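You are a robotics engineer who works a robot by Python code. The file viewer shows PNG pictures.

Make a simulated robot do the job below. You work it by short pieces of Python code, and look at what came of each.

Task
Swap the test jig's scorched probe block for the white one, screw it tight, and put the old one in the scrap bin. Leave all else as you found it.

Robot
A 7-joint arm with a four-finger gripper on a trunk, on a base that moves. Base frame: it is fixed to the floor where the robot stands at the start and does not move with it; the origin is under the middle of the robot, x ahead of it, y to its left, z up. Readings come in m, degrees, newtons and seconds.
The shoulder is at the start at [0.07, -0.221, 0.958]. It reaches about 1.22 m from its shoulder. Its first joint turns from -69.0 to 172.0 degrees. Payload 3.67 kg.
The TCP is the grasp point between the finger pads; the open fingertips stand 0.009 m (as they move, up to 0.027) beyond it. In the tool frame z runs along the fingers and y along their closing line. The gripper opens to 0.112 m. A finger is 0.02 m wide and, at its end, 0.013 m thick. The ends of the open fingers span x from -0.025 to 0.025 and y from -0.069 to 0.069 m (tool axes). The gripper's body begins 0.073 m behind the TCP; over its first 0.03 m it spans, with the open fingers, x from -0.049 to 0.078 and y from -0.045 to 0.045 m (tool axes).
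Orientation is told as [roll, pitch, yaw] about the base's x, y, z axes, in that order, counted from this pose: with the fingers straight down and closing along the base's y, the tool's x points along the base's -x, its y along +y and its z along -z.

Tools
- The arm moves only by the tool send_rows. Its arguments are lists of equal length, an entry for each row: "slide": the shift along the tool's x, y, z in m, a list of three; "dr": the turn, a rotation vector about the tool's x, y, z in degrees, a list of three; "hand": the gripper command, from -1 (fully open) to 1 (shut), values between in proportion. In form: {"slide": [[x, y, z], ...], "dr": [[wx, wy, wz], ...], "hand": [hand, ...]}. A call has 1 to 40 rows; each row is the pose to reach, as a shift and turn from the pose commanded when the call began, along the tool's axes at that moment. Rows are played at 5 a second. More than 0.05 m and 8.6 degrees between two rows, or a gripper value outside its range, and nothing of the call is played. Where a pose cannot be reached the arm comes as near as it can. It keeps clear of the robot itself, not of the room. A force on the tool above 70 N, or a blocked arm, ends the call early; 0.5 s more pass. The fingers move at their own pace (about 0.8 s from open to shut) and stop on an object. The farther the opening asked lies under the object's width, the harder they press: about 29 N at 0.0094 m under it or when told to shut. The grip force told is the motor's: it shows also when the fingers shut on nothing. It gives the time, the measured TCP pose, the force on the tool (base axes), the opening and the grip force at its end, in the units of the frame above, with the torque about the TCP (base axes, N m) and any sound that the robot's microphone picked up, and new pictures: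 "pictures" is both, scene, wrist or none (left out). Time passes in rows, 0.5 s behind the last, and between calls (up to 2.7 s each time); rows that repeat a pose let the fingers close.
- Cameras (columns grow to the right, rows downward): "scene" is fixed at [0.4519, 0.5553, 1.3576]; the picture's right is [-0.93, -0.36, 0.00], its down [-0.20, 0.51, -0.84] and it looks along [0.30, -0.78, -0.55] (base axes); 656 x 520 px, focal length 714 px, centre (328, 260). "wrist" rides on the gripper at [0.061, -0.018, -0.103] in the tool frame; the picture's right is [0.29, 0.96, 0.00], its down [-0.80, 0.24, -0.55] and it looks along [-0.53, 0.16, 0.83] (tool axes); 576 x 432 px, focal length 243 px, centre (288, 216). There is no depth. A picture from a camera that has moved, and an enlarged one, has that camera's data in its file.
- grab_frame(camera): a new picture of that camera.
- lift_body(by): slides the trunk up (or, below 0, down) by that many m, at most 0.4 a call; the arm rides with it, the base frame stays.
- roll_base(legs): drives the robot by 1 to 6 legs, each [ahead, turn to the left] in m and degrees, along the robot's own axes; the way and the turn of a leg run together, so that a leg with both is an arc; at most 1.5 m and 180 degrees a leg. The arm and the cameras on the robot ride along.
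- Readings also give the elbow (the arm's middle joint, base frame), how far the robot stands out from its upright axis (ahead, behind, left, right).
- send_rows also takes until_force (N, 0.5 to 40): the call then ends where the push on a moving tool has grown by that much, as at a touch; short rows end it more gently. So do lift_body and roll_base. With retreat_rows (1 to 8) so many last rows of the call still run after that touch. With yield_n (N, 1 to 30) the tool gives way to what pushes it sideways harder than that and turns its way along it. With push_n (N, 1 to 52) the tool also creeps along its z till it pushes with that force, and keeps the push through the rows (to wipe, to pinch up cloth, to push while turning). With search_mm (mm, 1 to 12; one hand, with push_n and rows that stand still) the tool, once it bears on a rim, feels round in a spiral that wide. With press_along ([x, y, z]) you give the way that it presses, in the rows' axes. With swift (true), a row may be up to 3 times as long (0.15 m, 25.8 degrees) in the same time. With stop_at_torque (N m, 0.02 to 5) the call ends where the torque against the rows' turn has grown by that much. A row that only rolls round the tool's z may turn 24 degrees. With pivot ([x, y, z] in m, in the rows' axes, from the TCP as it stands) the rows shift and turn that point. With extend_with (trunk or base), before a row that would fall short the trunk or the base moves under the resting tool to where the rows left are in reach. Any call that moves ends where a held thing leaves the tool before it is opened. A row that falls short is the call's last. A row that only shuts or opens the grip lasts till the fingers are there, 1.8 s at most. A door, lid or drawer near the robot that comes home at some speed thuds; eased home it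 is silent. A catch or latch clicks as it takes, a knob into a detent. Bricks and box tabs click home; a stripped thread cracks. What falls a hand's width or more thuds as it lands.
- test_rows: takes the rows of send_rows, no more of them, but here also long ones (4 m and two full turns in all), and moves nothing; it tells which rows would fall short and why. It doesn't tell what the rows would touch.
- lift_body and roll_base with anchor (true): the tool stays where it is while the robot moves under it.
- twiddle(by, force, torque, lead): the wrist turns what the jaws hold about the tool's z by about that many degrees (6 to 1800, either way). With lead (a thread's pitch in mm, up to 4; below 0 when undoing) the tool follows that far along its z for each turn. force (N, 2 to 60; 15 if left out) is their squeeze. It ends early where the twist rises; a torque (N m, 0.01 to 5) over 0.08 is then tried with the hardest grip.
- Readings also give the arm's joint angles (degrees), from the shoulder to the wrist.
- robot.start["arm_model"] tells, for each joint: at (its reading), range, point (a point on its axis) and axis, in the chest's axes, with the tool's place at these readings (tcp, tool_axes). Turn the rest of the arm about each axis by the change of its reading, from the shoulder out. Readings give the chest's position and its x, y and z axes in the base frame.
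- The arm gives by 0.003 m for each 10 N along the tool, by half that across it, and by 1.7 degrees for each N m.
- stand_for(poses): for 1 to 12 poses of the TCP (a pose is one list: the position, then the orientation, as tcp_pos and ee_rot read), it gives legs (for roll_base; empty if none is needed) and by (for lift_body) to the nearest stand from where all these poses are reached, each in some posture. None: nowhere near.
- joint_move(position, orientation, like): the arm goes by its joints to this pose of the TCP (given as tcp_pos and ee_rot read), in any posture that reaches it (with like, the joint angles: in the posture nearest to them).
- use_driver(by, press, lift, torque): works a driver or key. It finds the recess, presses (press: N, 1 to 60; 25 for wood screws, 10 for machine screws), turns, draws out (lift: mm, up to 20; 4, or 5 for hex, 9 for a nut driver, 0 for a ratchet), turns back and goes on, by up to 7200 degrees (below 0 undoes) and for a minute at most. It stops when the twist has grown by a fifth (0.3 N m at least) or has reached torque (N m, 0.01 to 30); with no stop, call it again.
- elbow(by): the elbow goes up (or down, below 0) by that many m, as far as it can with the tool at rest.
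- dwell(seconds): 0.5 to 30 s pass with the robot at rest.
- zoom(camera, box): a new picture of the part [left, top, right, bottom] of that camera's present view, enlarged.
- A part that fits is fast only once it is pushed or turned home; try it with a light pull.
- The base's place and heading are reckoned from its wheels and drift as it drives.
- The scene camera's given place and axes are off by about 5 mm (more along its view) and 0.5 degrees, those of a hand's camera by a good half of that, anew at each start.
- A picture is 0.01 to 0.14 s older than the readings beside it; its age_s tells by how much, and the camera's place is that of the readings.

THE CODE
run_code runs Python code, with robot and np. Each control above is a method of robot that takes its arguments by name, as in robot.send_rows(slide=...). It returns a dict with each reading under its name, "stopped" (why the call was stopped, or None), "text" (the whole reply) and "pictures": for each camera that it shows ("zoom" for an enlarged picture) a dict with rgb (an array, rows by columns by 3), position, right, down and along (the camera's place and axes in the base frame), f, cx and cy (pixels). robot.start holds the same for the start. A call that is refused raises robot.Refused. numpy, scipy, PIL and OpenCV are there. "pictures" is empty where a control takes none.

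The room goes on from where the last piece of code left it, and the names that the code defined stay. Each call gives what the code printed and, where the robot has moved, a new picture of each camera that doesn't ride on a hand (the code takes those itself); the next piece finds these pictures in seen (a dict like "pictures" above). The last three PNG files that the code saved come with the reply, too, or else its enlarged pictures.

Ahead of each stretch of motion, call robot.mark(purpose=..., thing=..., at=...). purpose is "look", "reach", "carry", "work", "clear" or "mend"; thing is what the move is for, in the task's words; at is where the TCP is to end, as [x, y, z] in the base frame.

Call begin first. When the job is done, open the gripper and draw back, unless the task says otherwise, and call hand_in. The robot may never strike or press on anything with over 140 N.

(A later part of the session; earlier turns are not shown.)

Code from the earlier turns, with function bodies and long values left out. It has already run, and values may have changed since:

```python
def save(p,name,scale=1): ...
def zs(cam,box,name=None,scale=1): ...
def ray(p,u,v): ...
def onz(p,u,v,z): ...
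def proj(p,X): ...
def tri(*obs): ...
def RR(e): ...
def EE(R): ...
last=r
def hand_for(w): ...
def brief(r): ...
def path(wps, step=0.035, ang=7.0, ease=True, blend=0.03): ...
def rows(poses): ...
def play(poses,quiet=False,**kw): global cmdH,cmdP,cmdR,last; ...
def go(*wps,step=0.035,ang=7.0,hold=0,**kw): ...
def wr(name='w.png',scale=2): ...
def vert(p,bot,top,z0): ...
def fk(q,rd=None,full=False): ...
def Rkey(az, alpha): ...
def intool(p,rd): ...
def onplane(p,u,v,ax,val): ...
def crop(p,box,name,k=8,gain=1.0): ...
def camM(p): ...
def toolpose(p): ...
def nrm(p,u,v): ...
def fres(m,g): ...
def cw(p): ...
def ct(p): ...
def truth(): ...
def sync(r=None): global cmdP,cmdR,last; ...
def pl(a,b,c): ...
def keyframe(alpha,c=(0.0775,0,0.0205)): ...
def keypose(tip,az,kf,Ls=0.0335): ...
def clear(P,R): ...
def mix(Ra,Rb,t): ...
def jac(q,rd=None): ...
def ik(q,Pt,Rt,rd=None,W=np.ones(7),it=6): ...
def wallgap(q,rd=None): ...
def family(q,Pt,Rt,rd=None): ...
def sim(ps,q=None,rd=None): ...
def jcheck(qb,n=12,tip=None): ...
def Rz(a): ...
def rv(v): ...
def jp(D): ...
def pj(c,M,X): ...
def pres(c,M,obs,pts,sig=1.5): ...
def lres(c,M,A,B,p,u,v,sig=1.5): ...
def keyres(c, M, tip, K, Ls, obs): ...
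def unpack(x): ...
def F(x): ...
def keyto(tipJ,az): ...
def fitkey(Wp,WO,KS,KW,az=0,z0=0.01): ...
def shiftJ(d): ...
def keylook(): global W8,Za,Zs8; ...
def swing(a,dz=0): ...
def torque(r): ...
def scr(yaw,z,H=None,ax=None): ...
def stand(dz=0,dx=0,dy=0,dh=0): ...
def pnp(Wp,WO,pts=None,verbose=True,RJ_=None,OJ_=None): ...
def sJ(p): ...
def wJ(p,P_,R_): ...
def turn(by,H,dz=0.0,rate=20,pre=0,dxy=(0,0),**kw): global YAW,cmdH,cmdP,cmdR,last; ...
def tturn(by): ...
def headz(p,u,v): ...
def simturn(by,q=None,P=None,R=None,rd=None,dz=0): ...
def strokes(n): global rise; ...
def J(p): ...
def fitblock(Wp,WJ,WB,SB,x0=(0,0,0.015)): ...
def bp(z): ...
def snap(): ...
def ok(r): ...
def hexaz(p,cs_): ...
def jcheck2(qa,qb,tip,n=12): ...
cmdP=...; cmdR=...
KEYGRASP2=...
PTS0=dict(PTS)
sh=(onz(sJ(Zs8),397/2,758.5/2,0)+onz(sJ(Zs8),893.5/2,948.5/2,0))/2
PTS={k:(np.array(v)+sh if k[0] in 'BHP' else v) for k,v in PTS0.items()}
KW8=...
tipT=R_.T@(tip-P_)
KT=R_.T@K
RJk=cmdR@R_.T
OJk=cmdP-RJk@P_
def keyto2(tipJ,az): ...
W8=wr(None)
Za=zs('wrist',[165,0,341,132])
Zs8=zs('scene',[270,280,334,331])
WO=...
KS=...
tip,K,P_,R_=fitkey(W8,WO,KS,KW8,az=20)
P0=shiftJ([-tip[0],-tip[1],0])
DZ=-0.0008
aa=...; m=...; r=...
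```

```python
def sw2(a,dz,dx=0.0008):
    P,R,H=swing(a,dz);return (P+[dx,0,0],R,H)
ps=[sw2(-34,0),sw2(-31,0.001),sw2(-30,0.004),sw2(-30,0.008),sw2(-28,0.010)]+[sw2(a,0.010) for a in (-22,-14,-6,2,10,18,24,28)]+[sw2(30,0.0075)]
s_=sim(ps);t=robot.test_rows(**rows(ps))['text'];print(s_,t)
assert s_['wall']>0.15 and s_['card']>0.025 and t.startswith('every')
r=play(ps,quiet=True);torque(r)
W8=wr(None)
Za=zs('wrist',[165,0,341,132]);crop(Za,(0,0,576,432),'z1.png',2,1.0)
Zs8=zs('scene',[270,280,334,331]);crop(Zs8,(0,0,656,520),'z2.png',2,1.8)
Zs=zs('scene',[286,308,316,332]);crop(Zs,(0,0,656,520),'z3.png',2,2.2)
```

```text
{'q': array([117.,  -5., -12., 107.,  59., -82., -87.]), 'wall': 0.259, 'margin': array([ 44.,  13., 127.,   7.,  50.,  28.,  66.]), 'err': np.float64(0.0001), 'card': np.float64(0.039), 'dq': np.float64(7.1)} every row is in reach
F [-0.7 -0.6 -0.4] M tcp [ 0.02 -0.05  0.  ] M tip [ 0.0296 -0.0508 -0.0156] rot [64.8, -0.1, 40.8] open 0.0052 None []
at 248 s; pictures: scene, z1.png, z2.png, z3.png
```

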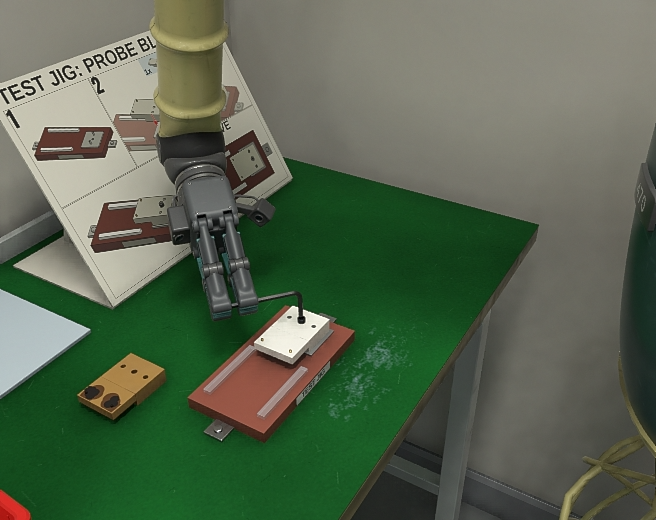

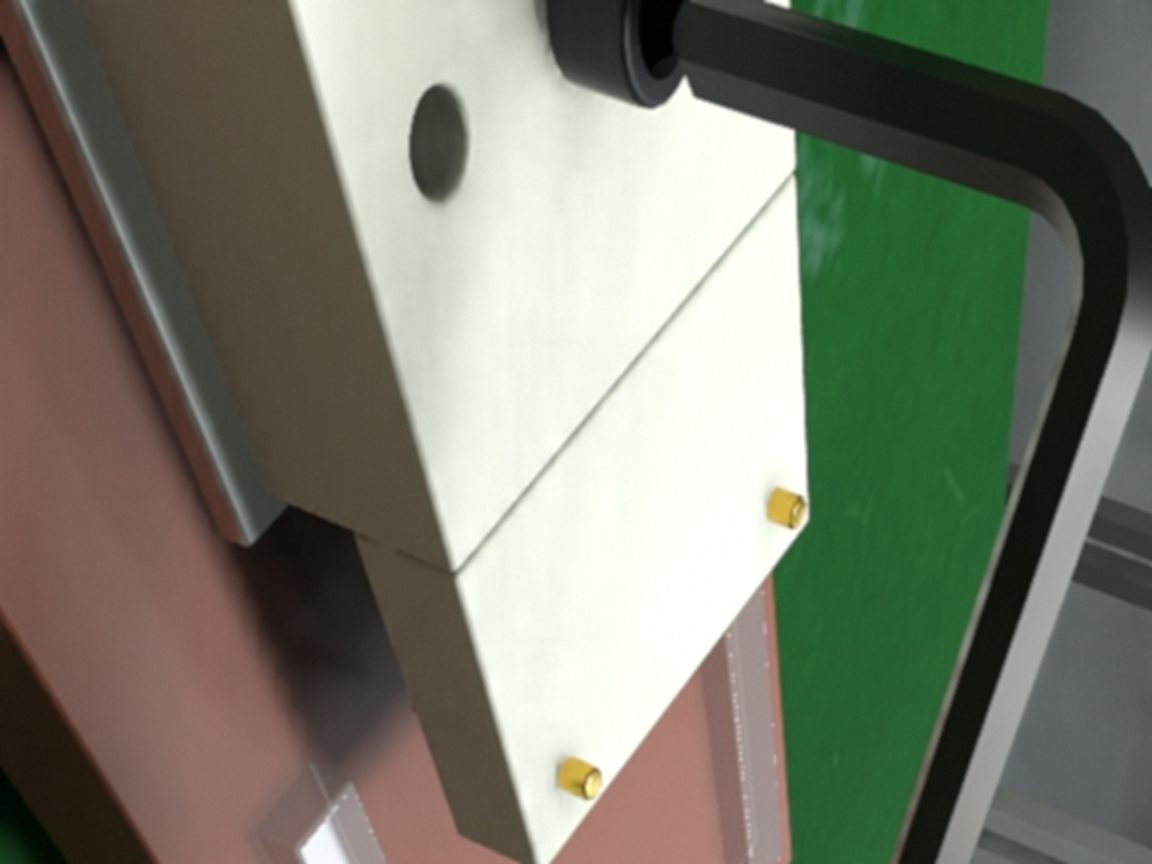

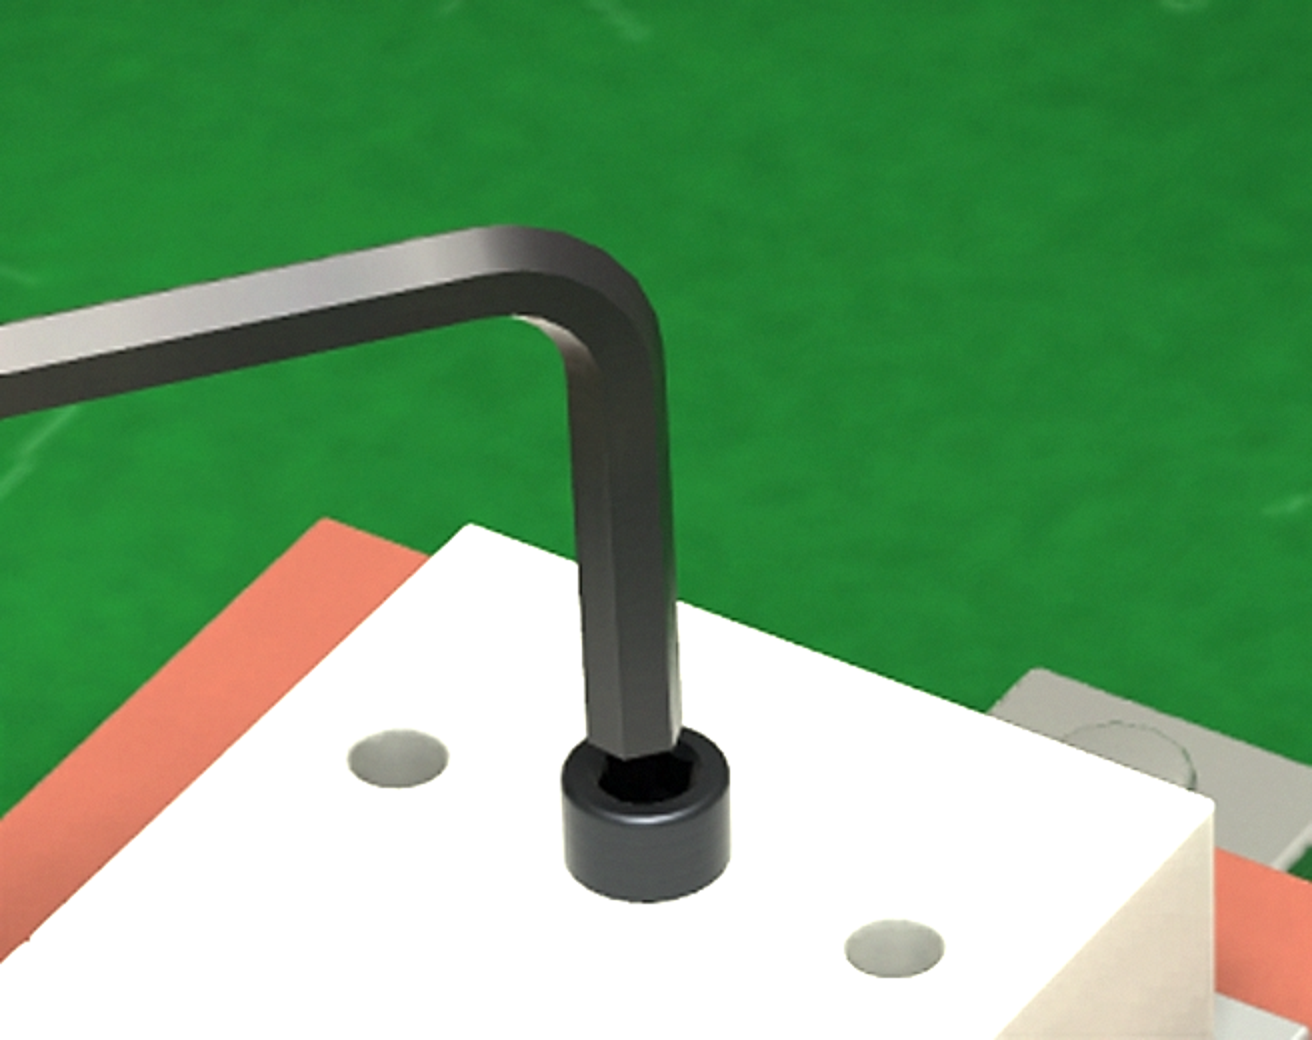

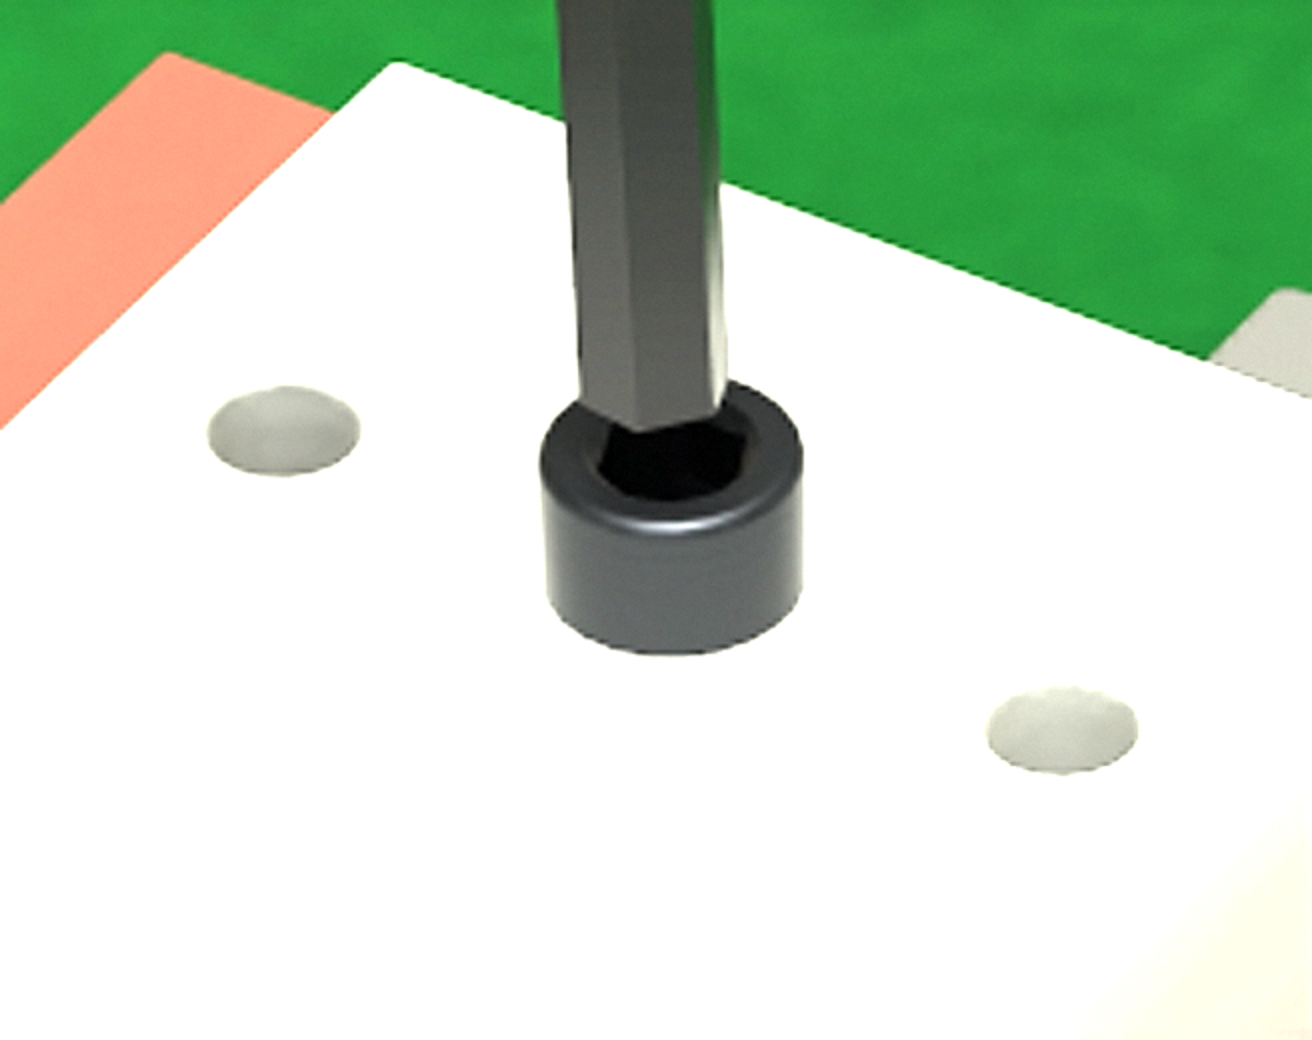

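```python
print(hexaz(Zs,[(745,435),(598,468)]))
WO=[(Za,'Hf',439,143),(Za,'Bfs',455,575),(Za,'Bns',797,172),(Za,'Bnf',810,522),(Za,'Pf',591,785),(Za,'Pn',798,513)]
KS=[(Zs8,'tip',0,588,740),(Zs8,'tip',1,624,759),(Zs8,'tip',2,672,750),(Zs8,'s',0,567,390),(Zs8,'s',3,680,680),(Zs8,'s',1,610,520),(Zs8,'l',2,0,418),(Zs8,'l',2,490,317),(Zs8,'l',1,0,376),(Zs8,'l',1,470,279),(Zs8,'l',0,0,324),(Zs8,'l',0,470,230)]
KW8=[(Za,'tip',0,694,97),(Za,'s',0,1020,202),(Za,'s',3,1055,90),(Za,'s',3,793,10),(Za,'l',0,980,863),(Za,'l',3,894,863),(Za,'l',3,1068,325)]
tip,K,P_,R_=fitkey(W8,WO,KS,KW8,az=50)
tipT=R_.T@(tip-P_);KT=R_.T@K;print(KT)
RJk=cmdR@R_.T;OJk=cmdP-RJk@P_
P0,R0_=keyto2([0,0,0.008],49)
robot.mark(purpose='work',thing='screw, with the hex key',at=list(P0-[0,0,0.006]))
r=play([(P0-[0,0,z],R0_,1.0) for z in [-0.0005,0.0002,0.001,0.002,0.003,0.004,0.005,0.006,0.007,0.008,0.009]],until_force=5)
keylook()
```

```text
(np.float64(50.721172545070175), array([ 0.0001, -0.0001,  0.0028]), np.float64(4.231779662960235e-31))
cost 12.1 max 5.3 cam [ 0.0014  0.0024 -0.0011] [ 0.0714 -0.3354  0.122 ] 
 tip [0.0001 0.0009 0.0094] rot [2.2536 2.6429 0.0765] tipT [ 0.0765 -0.0284  0.0343] alpha 28.80967076673936
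[[-1.     -0.0006 -0.0033]
 [-0.0032  0.4819  0.8762]
 [ 0.001   0.8762 -0.4819]]
{'time_s': 251.0, 'tcp_pos': [0.7824, 0.0037, 0.8791], 'ee_rot': [61.5, -0.1, 39.7], 'ft_force': [-0.2, 0.3, 0.6], 'wrist_torque': [-0.03, 0.11, -0.01], 'opening': 0.0052, 'grip_force': 26.8, 'joint angles': [117.8, -6.5, -13.1, 107.9, 60.9, -79.3, -87.9], 'stopped': "stopped in row 10: the force on the tool changed by as much as was asked; the commanded pose now lies on the row's line, as far along as the tool got"}
  > joints allow a turn about the tool's z of: [130.0, -170.0]
  > stops so far: 1
  > stopped in row 10: the force on the tool changed by as much as was asked; the commanded pose now lies on the row's line, as far along as the tool got
at 251 s; pictures: scene, z1.png, z2.png
```

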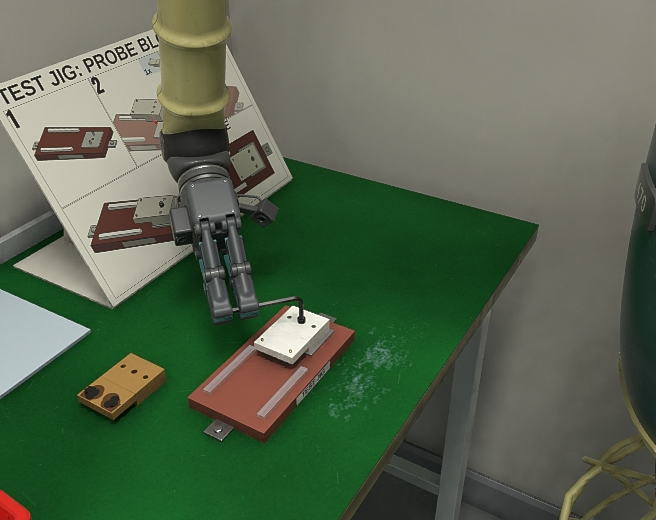

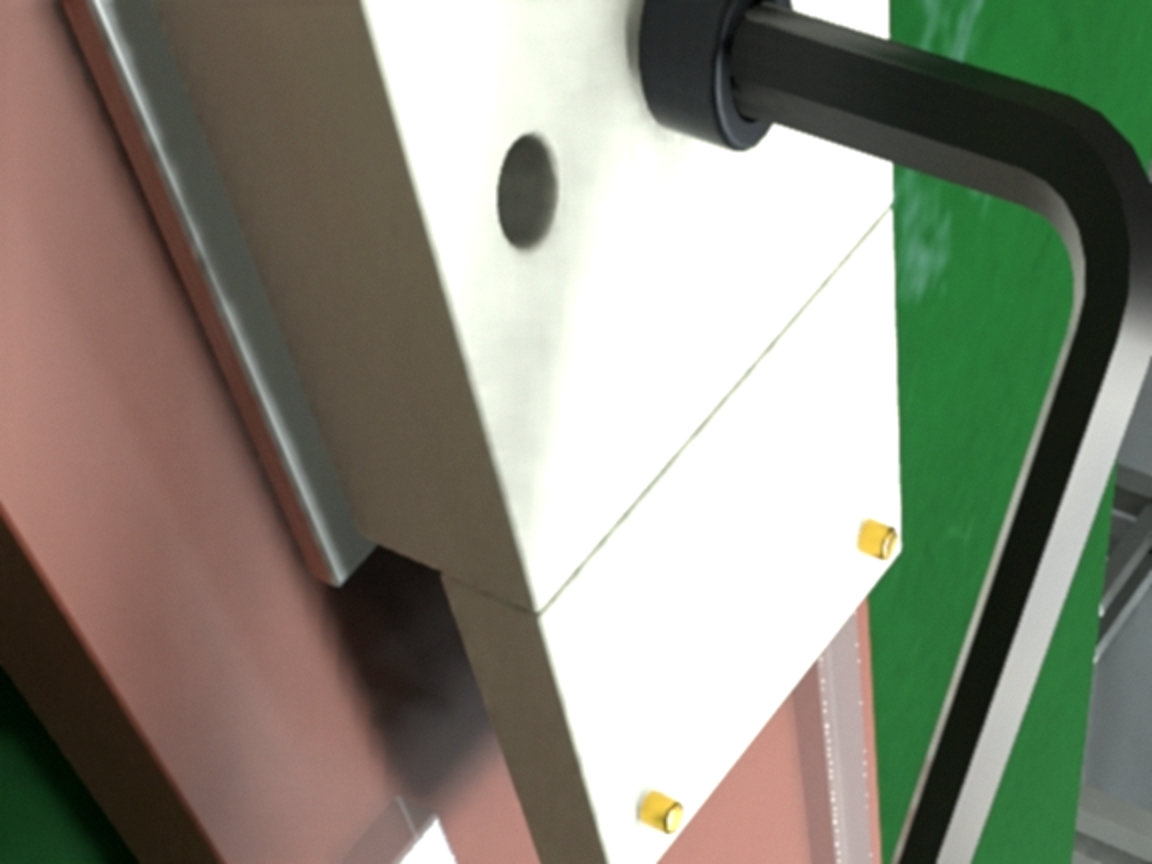

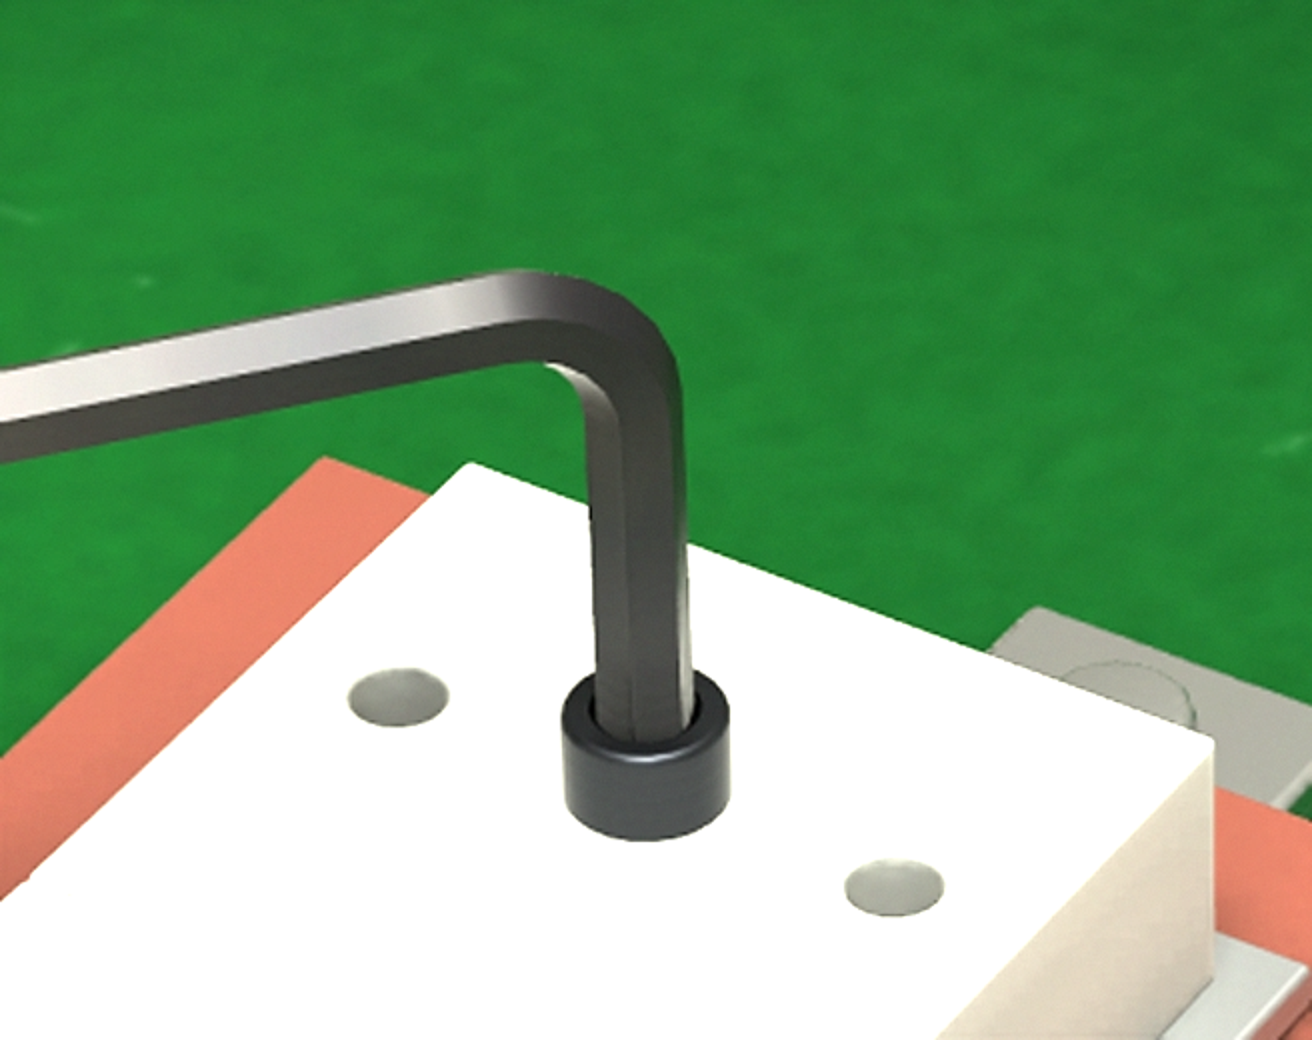

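```python
AX=cmdP+cmdR@tipT; PK0,RK0=cmdP.copy(),cmdR.copy()
s_=sim([swing(-a) for a in range(0,71,5)]);print(s_,robot.test_rows(**rows([swing(-a) for a in range(5,71,5)]))['text'])
assert s_['wall']>0.15
aa=0;DZ=-0.0006;m=0
for stop in (24,40,54):
    r=play([swing(-a,DZ) for a in np.linspace(aa,stop,int((stop-aa)/3)+2)[1:]],quiet=True,stop_at_torque=0.9);aa=stop;print(aa,end=' ');m0=m;m=torque(r)
    if r['stopped'] or m>1.0 or m<m0-0.1: break
print(aa,r['text']);keylook()
```

```text
{'q': array([ 121.,   13.,  -13.,  136.,  117.,  -72., -104.]), 'wall': 0.251, 'margin': array([ 43.,  11., 128.,   3.,  42.,  31.,  63.]), 'err': np.float64(0.0), 'card': np.float64(0.048), 'dq': np.float64(5.2)} every row is in reach
24 F [1.7 5.2 2.6] M tcp [ 0.12 -0.22  0.13] M tip [-0.0846 -0.3515  0.5269] rot [61.8, -0.4, 16.0] open 0.0052 None []
40 F [0.2 6.5 3.5] M tcp [ 0.13 -0.2   0.24] M tip [-0.2011 -0.458   0.738 ] rot [61.7, -0.7, 0.4] open 0.0052 None []
54 F [4.8 8.5 6.2] M tcp [ 0.13 -0.2   0.07] M tip [-0.4451 -0.4278  0.8276] rot [61.9, -0.9, -13.9] open 0.0052 None []
54 time_s: 256.1
tcp_pos: [0.7854, -0.064, 0.8791]
ee_rot: [61.9, -0.9, -13.9]
ft_force: [4.8, 8.5, 6.2]
wrist_torque: [0.13, -0.2, 0.07]
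opening: 0.0052
grip_force: 27.2
joint angles: [121.4, 9.6, -13.7, 129.0, 101.9, -70.1, -98.1]
elbow: [0.7716, -0.2003, 1.4625]
joints allow a turn about the tool's z of: [270.0, -80.0]
trunk travel left (down, up): [-0.673, 0.167]
robot x, y, heading: [0.1965, 0.0181, 10.8]
stands out: [0.609, 0.28, 0.3, 0.428]
chest position: [0.197, 0.0174, 1.2242]
chest axes: [[0.9837, 0.1799, -0.0002], [-0.1799, 0.9837, 0.0], [0.0002, 0.0, 1.0]]
stops so far: 1
at 256 s; pictures: scene, z1.png, z2.png
```

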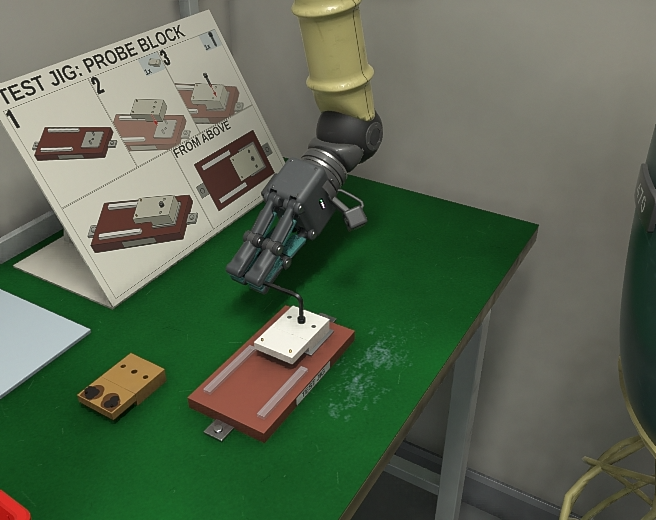

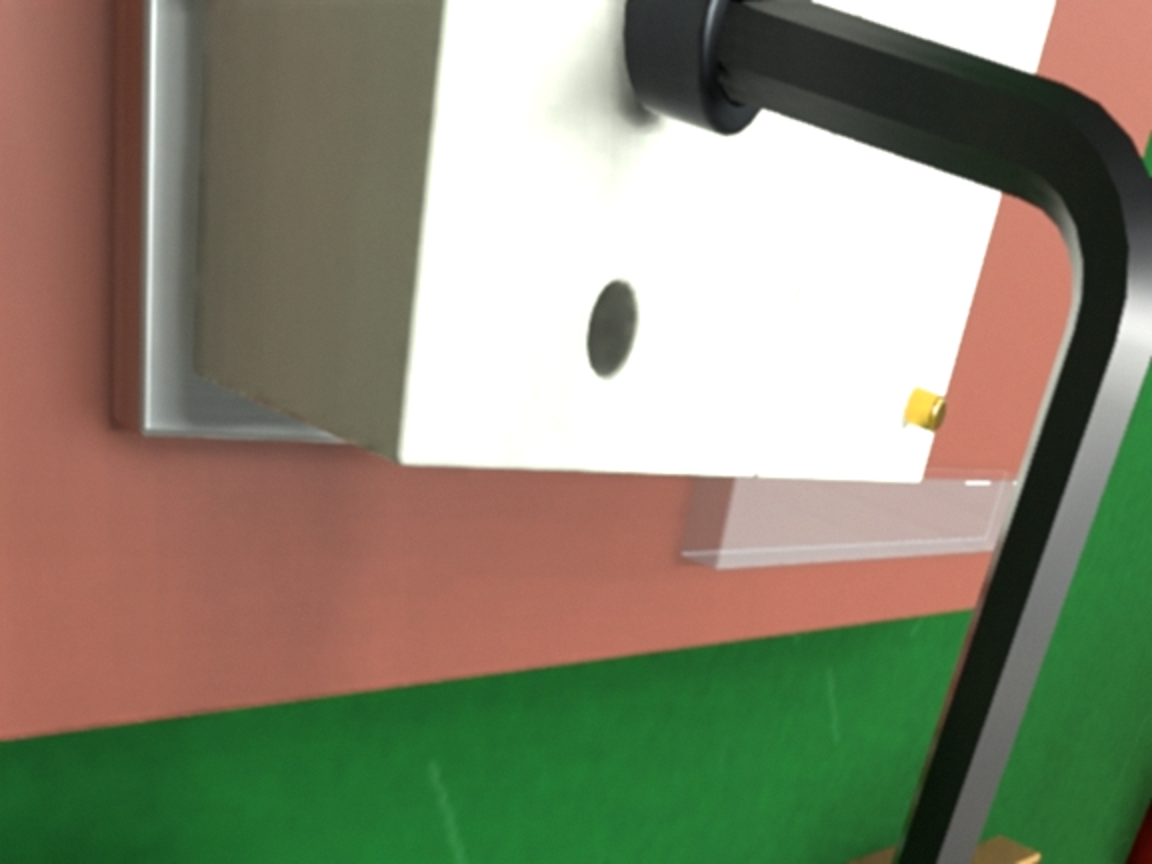

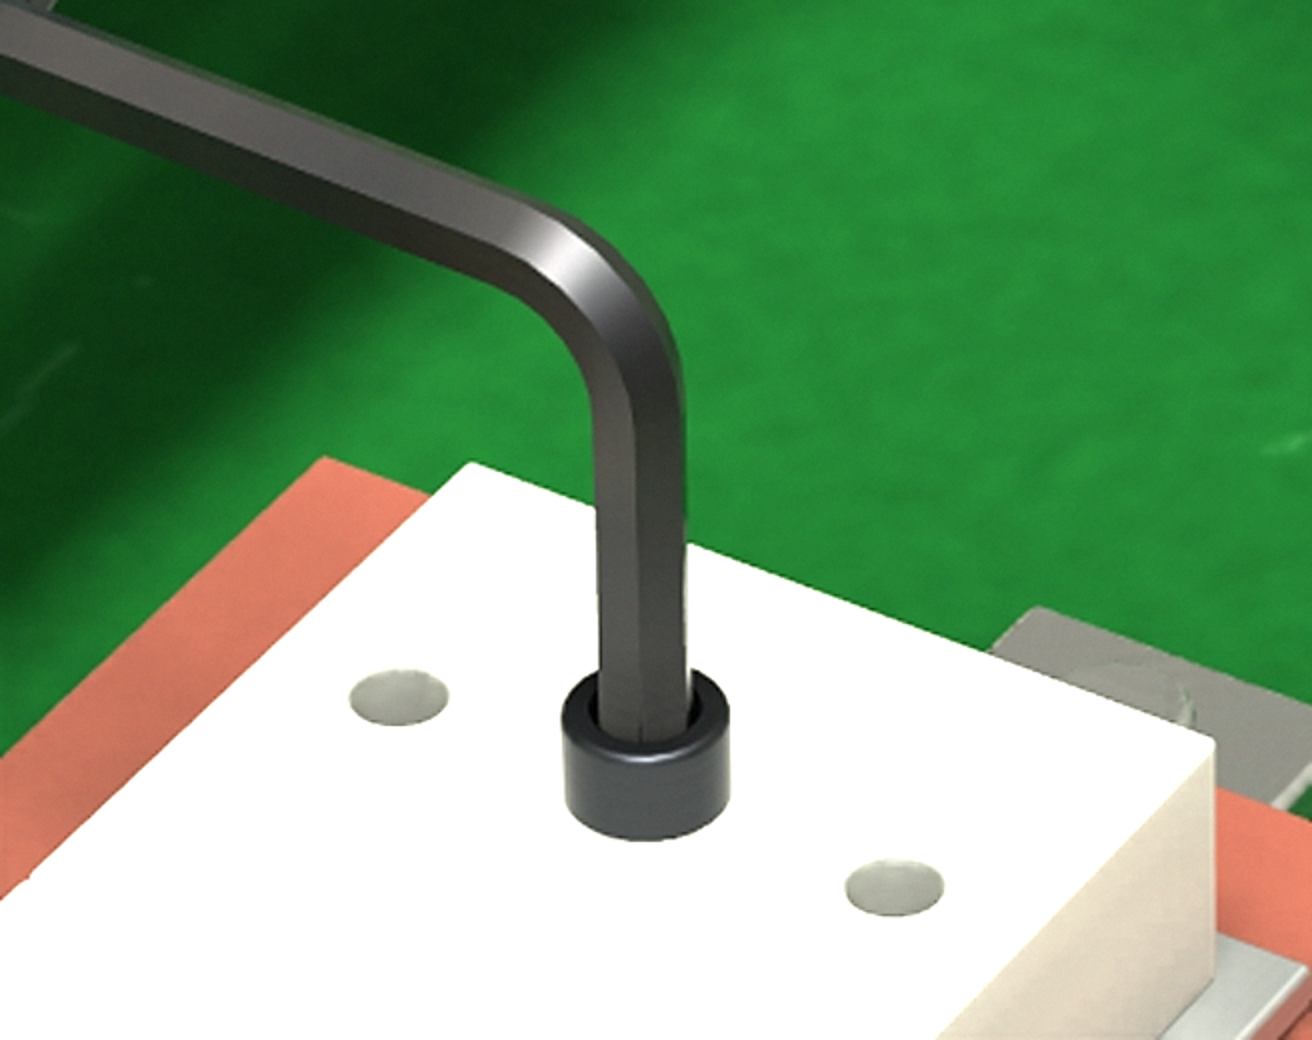

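```python
r=play([sw2(-a,DZ,0.0005) for a in (56,59,62,65,68,70)],quiet=True,stop_at_torque=0.9);m=torque(r);print(r['text'])
robot.mark(purpose='clear',thing='hex key out of the screw',at=list(swing(-62,0.025)[0]))
ps=[sw2(-67,0),sw2(-64,0.0005),sw2(-62,0.002),sw2(-62,0.005),sw2(-62,0.012),sw2(-58,0.025)]
r=play(ps,quiet=True);torque(r)
Zs=zs('scene',[286,308,316,332]);crop(Zs,(0,0,656,520),'z1.png',2,2.2)
Zk=zs('wrist',[255,0,351,72]);crop(Zk,(0,0,576,432),'z2.png',2,1.6)
cT=np.array([0.0764,0.0005,0.0185])
KC=KEYGRASP2[0]+KEYGRASP2[1]@cT;print(KC)
Rr=Rkey(81,22);Pr=KC+[0,0.001,0.002]-Rr@cT
wps=[(cmdP+[0.03,0.06,0.03],mix(cmdR,Rr,0.2),None),([0.93,0.14,0.95],mix(cmdR,Rr,0.7),None),(Pr+[-0.02,0,0.045],Rr,None),(Pr+[0,0,0.012],Rr,None)]
ps=path(wps,0.035,7.5);print(len(ps),sim(ps),robot.test_rows(**rows(ps))['text'],min((P+R@tipT)[2] for P,R,H in ps[:-3]))
```

```text
F [ 7.8 10.3  1.6] M tcp [-0.1  -0.38  0.19] M tip [-0.6204 -0.1413  1.19  ] rot [62.0, -0.9, -29.8] open 0.0052 None []
time_s: 257.9
tcp_pos: [0.775, -0.0816, 0.8783]
ee_rot: [62.0, -0.9, -29.8]
ft_force: [7.8, 10.3, 1.6]
wrist_torque: [-0.1, -0.38, 0.19]
opening: 0.0052
grip_force: 26.5
joint angles: [121.2, 13.5, -12.3, 135.7, 117.6, -72.0, -104.5]
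elbow: [0.7715, -0.2336, 1.4541]
joints allow a turn about the tool's z of: [350.0, -90.0]
trunk travel left (down, up): [-0.673, 0.167]
robot x, y, heading: [0.1965, 0.0181, 10.8]
stands out: [0.606, 0.28, 0.3, 0.426]
chest position: [0.1982, 0.0178, 1.2244]
chest axes: [[0.9837, 0.1797, -0.0006], [-0.1797, 0.9837, -0.0002], [0.0005, 0.0003, 1.0]]
stops so far: 1
F [ 0.9 -0.5  0.7] M tcp [0.02 0.03 0.04] M tip [0.0129 0.0201 0.042 ] rot [61.6, -0.1, -18.2] open 0.0052 None []
[1.1117 0.0915 0.817 ]
20 {'q': array([116., -18.,   4.,  76., -24., -23., -32.]), 'wall': 0.279, 'margin': array([ 27.,   0., 128.,   7.,  55.,  42.,  69.]), 'err': np.float64(0.0002), 'card': np.float64(0.095), 'dq': np.float64(16.3)} would fall short: row 17, 18, 19, 20 (row 17: joint 7 at its end (1 is at the shoulder); short by 0.015 m and 3.0 degrees; another posture of the arm reaches the last pose; with extend_with the robot looks for a place from which the rows are in reach) 0.8632002126024838
at 260 s; pictures: scene, z1.png, z2.png
```

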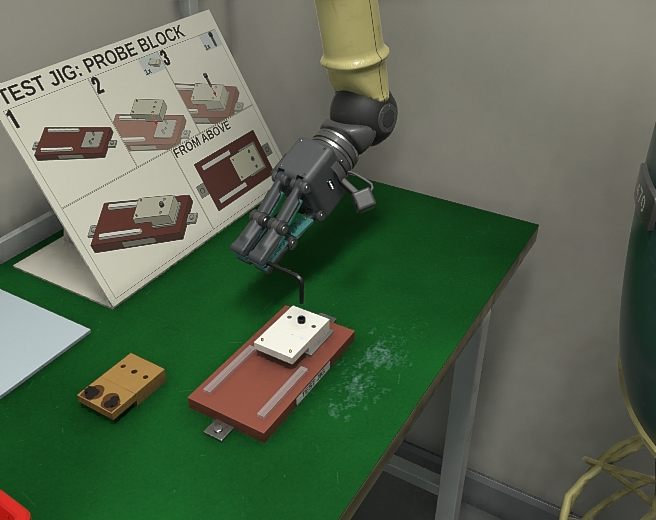

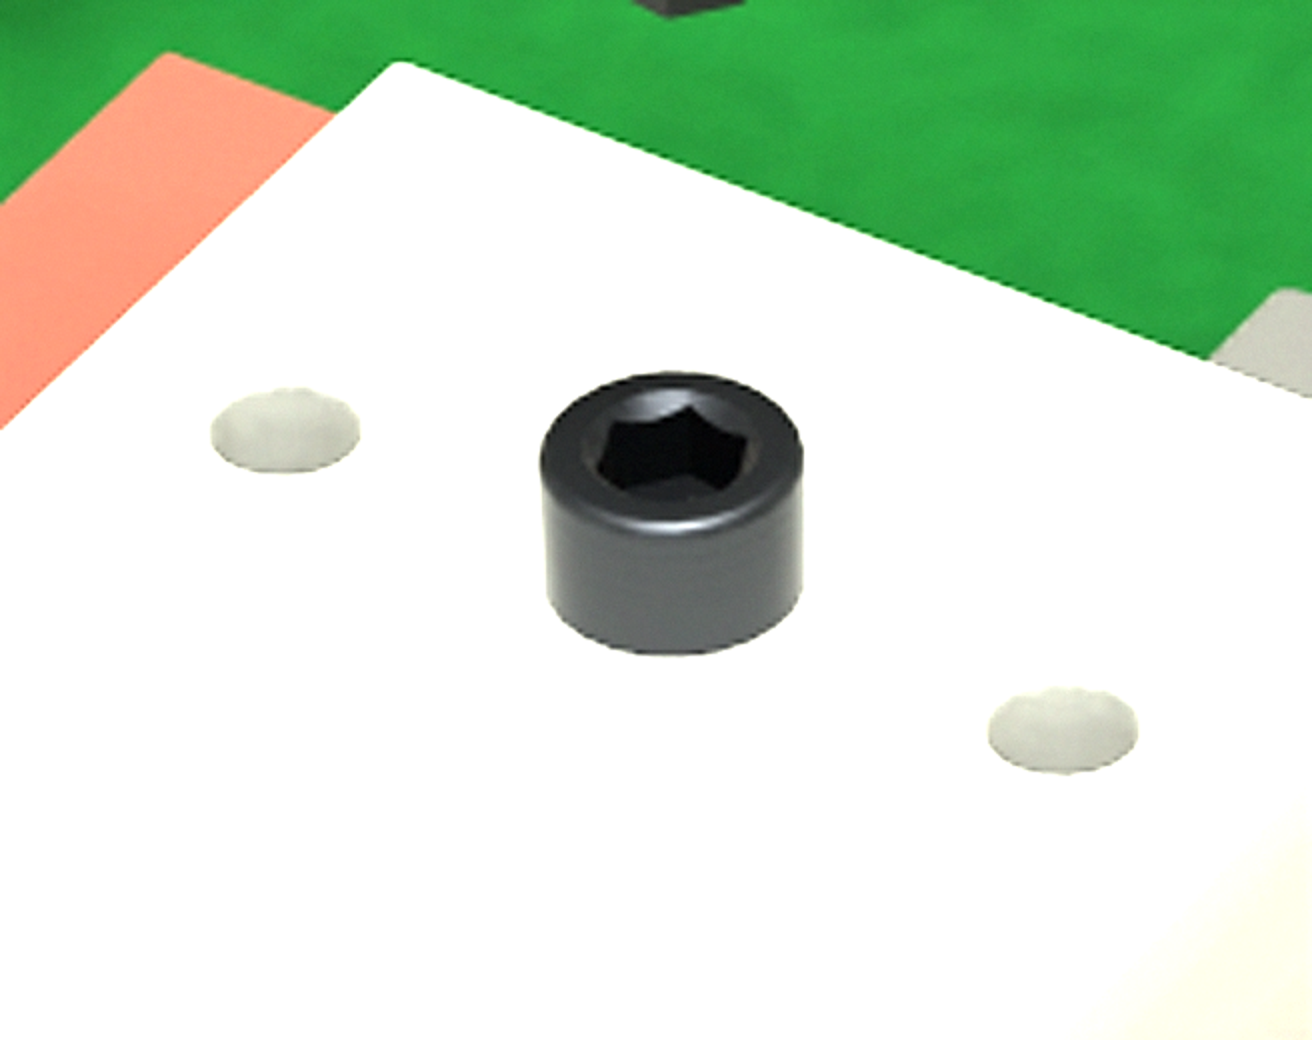

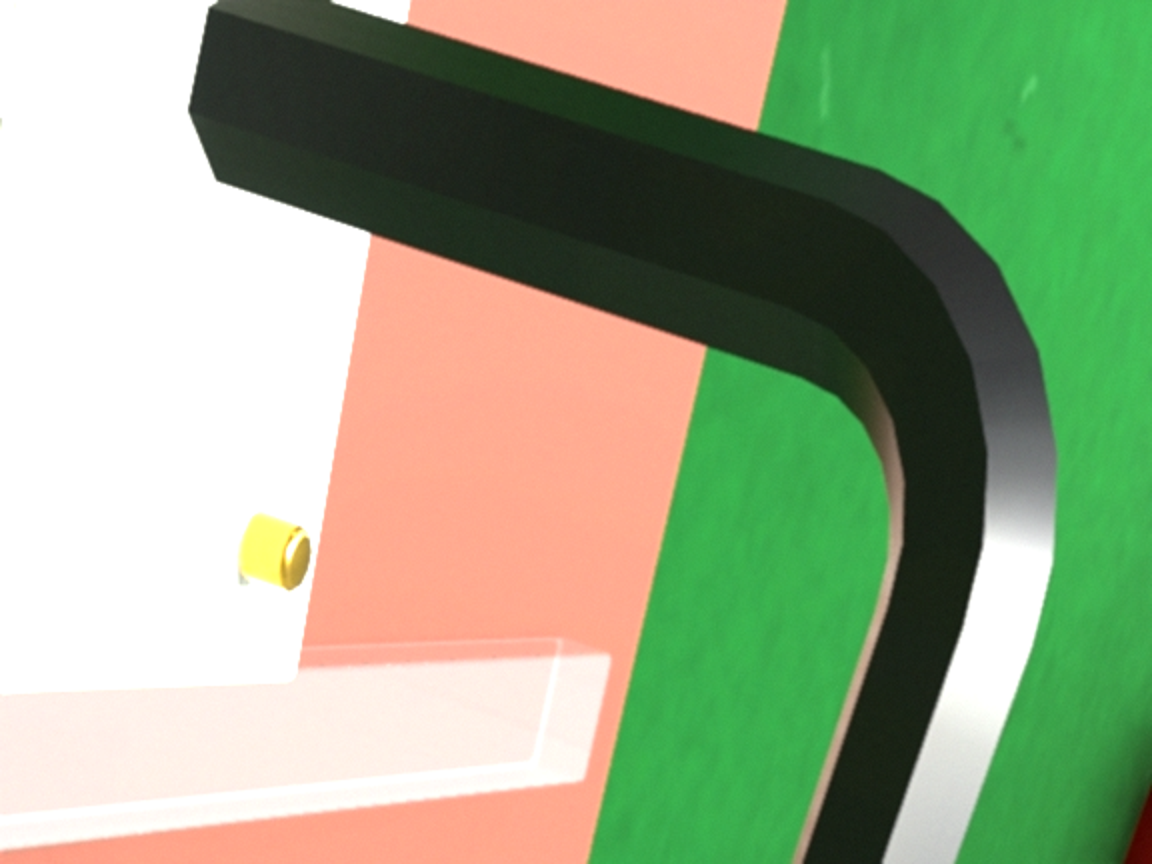

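```python
for mid in ([1.08,0.17,0.95],[1.02,0.17,0.97],[0.98,0.17,0.97],[0.98,0.17,1.0]):
    qb,e=ik([120,0,28,90,-60,-40,-10],np.array(mid),Rr,it=30)
    o=jcheck2(np.array(last['joint angles']),qb,tipT);print(mid,np.round(qb),o.min(0))
print(o)
for w in (0.3,0.45):
    ps=path([(cmdP+[0.04,0.08,0.04],mix(cmdR,Rr,w),None)],0.035,7.5);s_=sim(ps);print(s_,robot.test_rows(**rows(ps))['text'])
    qb,e=ik([120,0,28,90,-60,-40,-10],Pr+[-0.02,0,0.07],Rr,it=30)
    o=jcheck2(s_['q'],qb,tipT);print(np.round(qb),o.min(0))
```

```text
[1.08, 0.17, 0.95] [122.  -1.  26.  85. -63. -37.  -7.] [ 0.7343 -0.0736  0.8612  0.2675  0.0622  0.8268  0.653  -0.0661  0.8358
  0.0369]
[1.02, 0.17, 0.97] [129.  -3.  26.  94. -64. -34.  -1.] [ 0.7133 -0.0736  0.882   0.2675  0.0935  0.8476  0.6341 -0.0756  0.8612
  0.0613]
[0.98, 0.17, 0.97] [132.  -5.  25. 100. -65. -32.   5.] [ 0.6983 -0.0736  0.8887  0.2675  0.1126  0.8543  0.6216 -0.084   0.8618
  0.0839]
[0.98, 0.17, 1.0] [134.  -3.  27. 100. -64. -34.   2.] [ 0.7002 -0.0736  0.9034  0.2675  0.1269  0.8707  0.6241 -0.075   0.8618
  0.0974]
[[ 0.7818 -0.0736  0.9034  0.2675  0.1721  0.871   0.7146 -0.0338  0.8618
   0.257 ]
 [ 0.7538 -0.0307  0.9118  0.2799  0.1848  0.8796  0.6748 -0.0083  0.8788
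   0.3034]
 [ 0.7264 -0.0059  0.9168  0.2923  0.168   0.8845  0.6422 -0.005   0.8896
   0.3378]
 [ 0.7067  0.0038  0.9174  0.3046  0.1552  0.8848  0.6241 -0.0176  0.8937
   0.3539]
 [ 0.7002  0.0033  0.914   0.3168  0.1467  0.8811  0.6252 -0.0384  0.8924
   0.3491]
 [ 0.71   -0.0009  0.9088  0.3288  0.1427  0.8754  0.6469 -0.0595  0.8883
   0.324 ]
 [ 0.7367 -0.0024  0.9047  0.3407  0.1432  0.8708  0.6878 -0.0735  0.8849
   0.282 ]
 [ 0.7777  0.0046  0.9051  0.3525  0.1483  0.8707  0.7442 -0.075   0.8856
   0.2295]
 [ 0.8288  0.0243  0.9131  0.364   0.1412  0.8783  0.8106 -0.0601  0.8935
   0.1763]
 [ 0.8837  0.0588  0.931   0.3753  0.1269  0.8961  0.8808 -0.0273  0.911
   0.129 ]
 [ 0.9361  0.1081  0.96    0.3865  0.1364  0.9251  0.9482  0.0229  0.9394
   0.0974]
 [ 0.98    0.17    1.      0.3974  0.1839  0.9654  1.0067  0.0883  0.9788
   0.1275]]
{'q': array([135., -11., -11., 128., 100., -55., -99.]), 'wall': 0.278, 'margin': array([ 30.,   7., 128.,   7.,  55.,  42.,  68.]), 'err': np.float64(0.0), 'card': np.float64(0.169), 'dq': np.float64(4.3)} every row is in reach
[118.  -2.  25.  81. -64. -36.  -7.] [ 0.7811  0.0126  0.8607  0.4127  0.0769  0.8257  0.7218 -0.0159  0.8329
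  0.0432]
{'q': array([ 137.,  -18.,  -12.,  127.,   96.,  -49., -105.]), 'wall': 0.277, 'margin': array([ 28.,   0., 127.,   7.,  55.,  42.,  62.]), 'err': np.float64(0.0001), 'card': np.float64(0.168), 'dq': np.float64(3.7)} every row is in reach
[118.  -2.  25.  81. -64. -36.  -7.] [ 0.7953  0.0073  0.8632  0.4127  0.0839  0.8283  0.7491 -0.0284  0.8353
  0.0518]
at 260 s; pictures: scene
```

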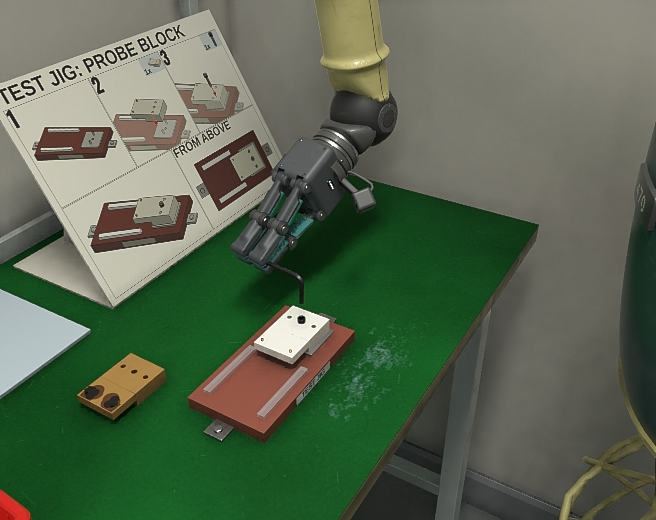

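```python
mid=np.array([0.99,0.17,0.985])
qb,e=ik([120,3,32,92,-65,-42,-5],mid,Rr,it=30)
o=jcheck2(np.array(last['joint angles']),qb,tipT);print(np.round(qb),o.min(0))
assert o[:,3].min()>0.2 and o[:,4].min()>0.05 and o[:,5].min()>0.852 and o[:,9].min()>0.04
robot.mark(purpose='carry',thing='hex key',at=list(Pr))
r=robot.joint_move(position=mid.tolist(),orientation=EE(Rr).tolist(),like=qb.tolist());brief(r);sync(r)
ps=path([(Pr+[-0.015,0,0.045],Rr,None),(Pr+[0,0,0.012],Rr,None)],0.035);s_=sim(ps);t=robot.test_rows(**rows(ps))['text'];print(s_,t)
if not r['stopped'] and t.startswith('every') and s_['wall']>0.15: play(ps)
W9=wr(None);P,R=toolpose(W9);print(P,cmdP)
Z9=zs('wrist',[200,0,480,230]);crop(Z9,(0,0,576,432),'z1.png',2,1.5)
```

```text
[130.  -0.  30.  99. -70. -38.   5.] [ 0.6915 -0.0736  0.8944  0.2675  0.1198  0.8602  0.6168 -0.0772  0.8618
  0.0862]
{'time_s': 265.5, 'tcp_pos': [0.9898, 0.1703, 0.9849], 'ee_rot': [-22.1, -0.1, 81.1], 'ft_force': [1.0, -1.2, -0.4], 'wrist_torque': [0.01, -0.04, 0.03], 'opening': 0.0052, 'grip_force': 27.5, 'joint angles': [129.4, 0.7, 30.6, 98.7, -71.4, -38.3, 5.6], 'stopped': None}
  > stops so far: 1
{'q': array([110.,   0.,  28.,  76., -72., -38.,  -5.]), 'wall': 0.376, 'margin': array([ 36.,  18., 112.,  41.,  87.,  72., 162.]), 'err': np.float64(0.0001), 'card': np.float64(0.099), 'dq': np.float64(4.4)} every row is in reach
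{'time_s': 267.4, 'tcp_pos': [1.1186, 0.1702, 0.8478], 'ee_rot': [-21.9, -0.1, 81.1], 'ft_force': [-0.2, -0.1, 0.3], 'wrist_torque': [0.01, -0.01, -0.02], 'opening': 0.0052, 'grip_force': 26.9, 'joint angles': [110.2, 0.1, 28.5, 75.4, -71.5, -37.8, -5.4], 'stopped': None}
  > joints allow a turn about the tool's z of: [200.0, -170.0]
  > stops so far: 1
[1.1181 0.1699 0.8489] [1.1172 0.169  0.8484]
at 267 s; pictures: scene, z1.png
```

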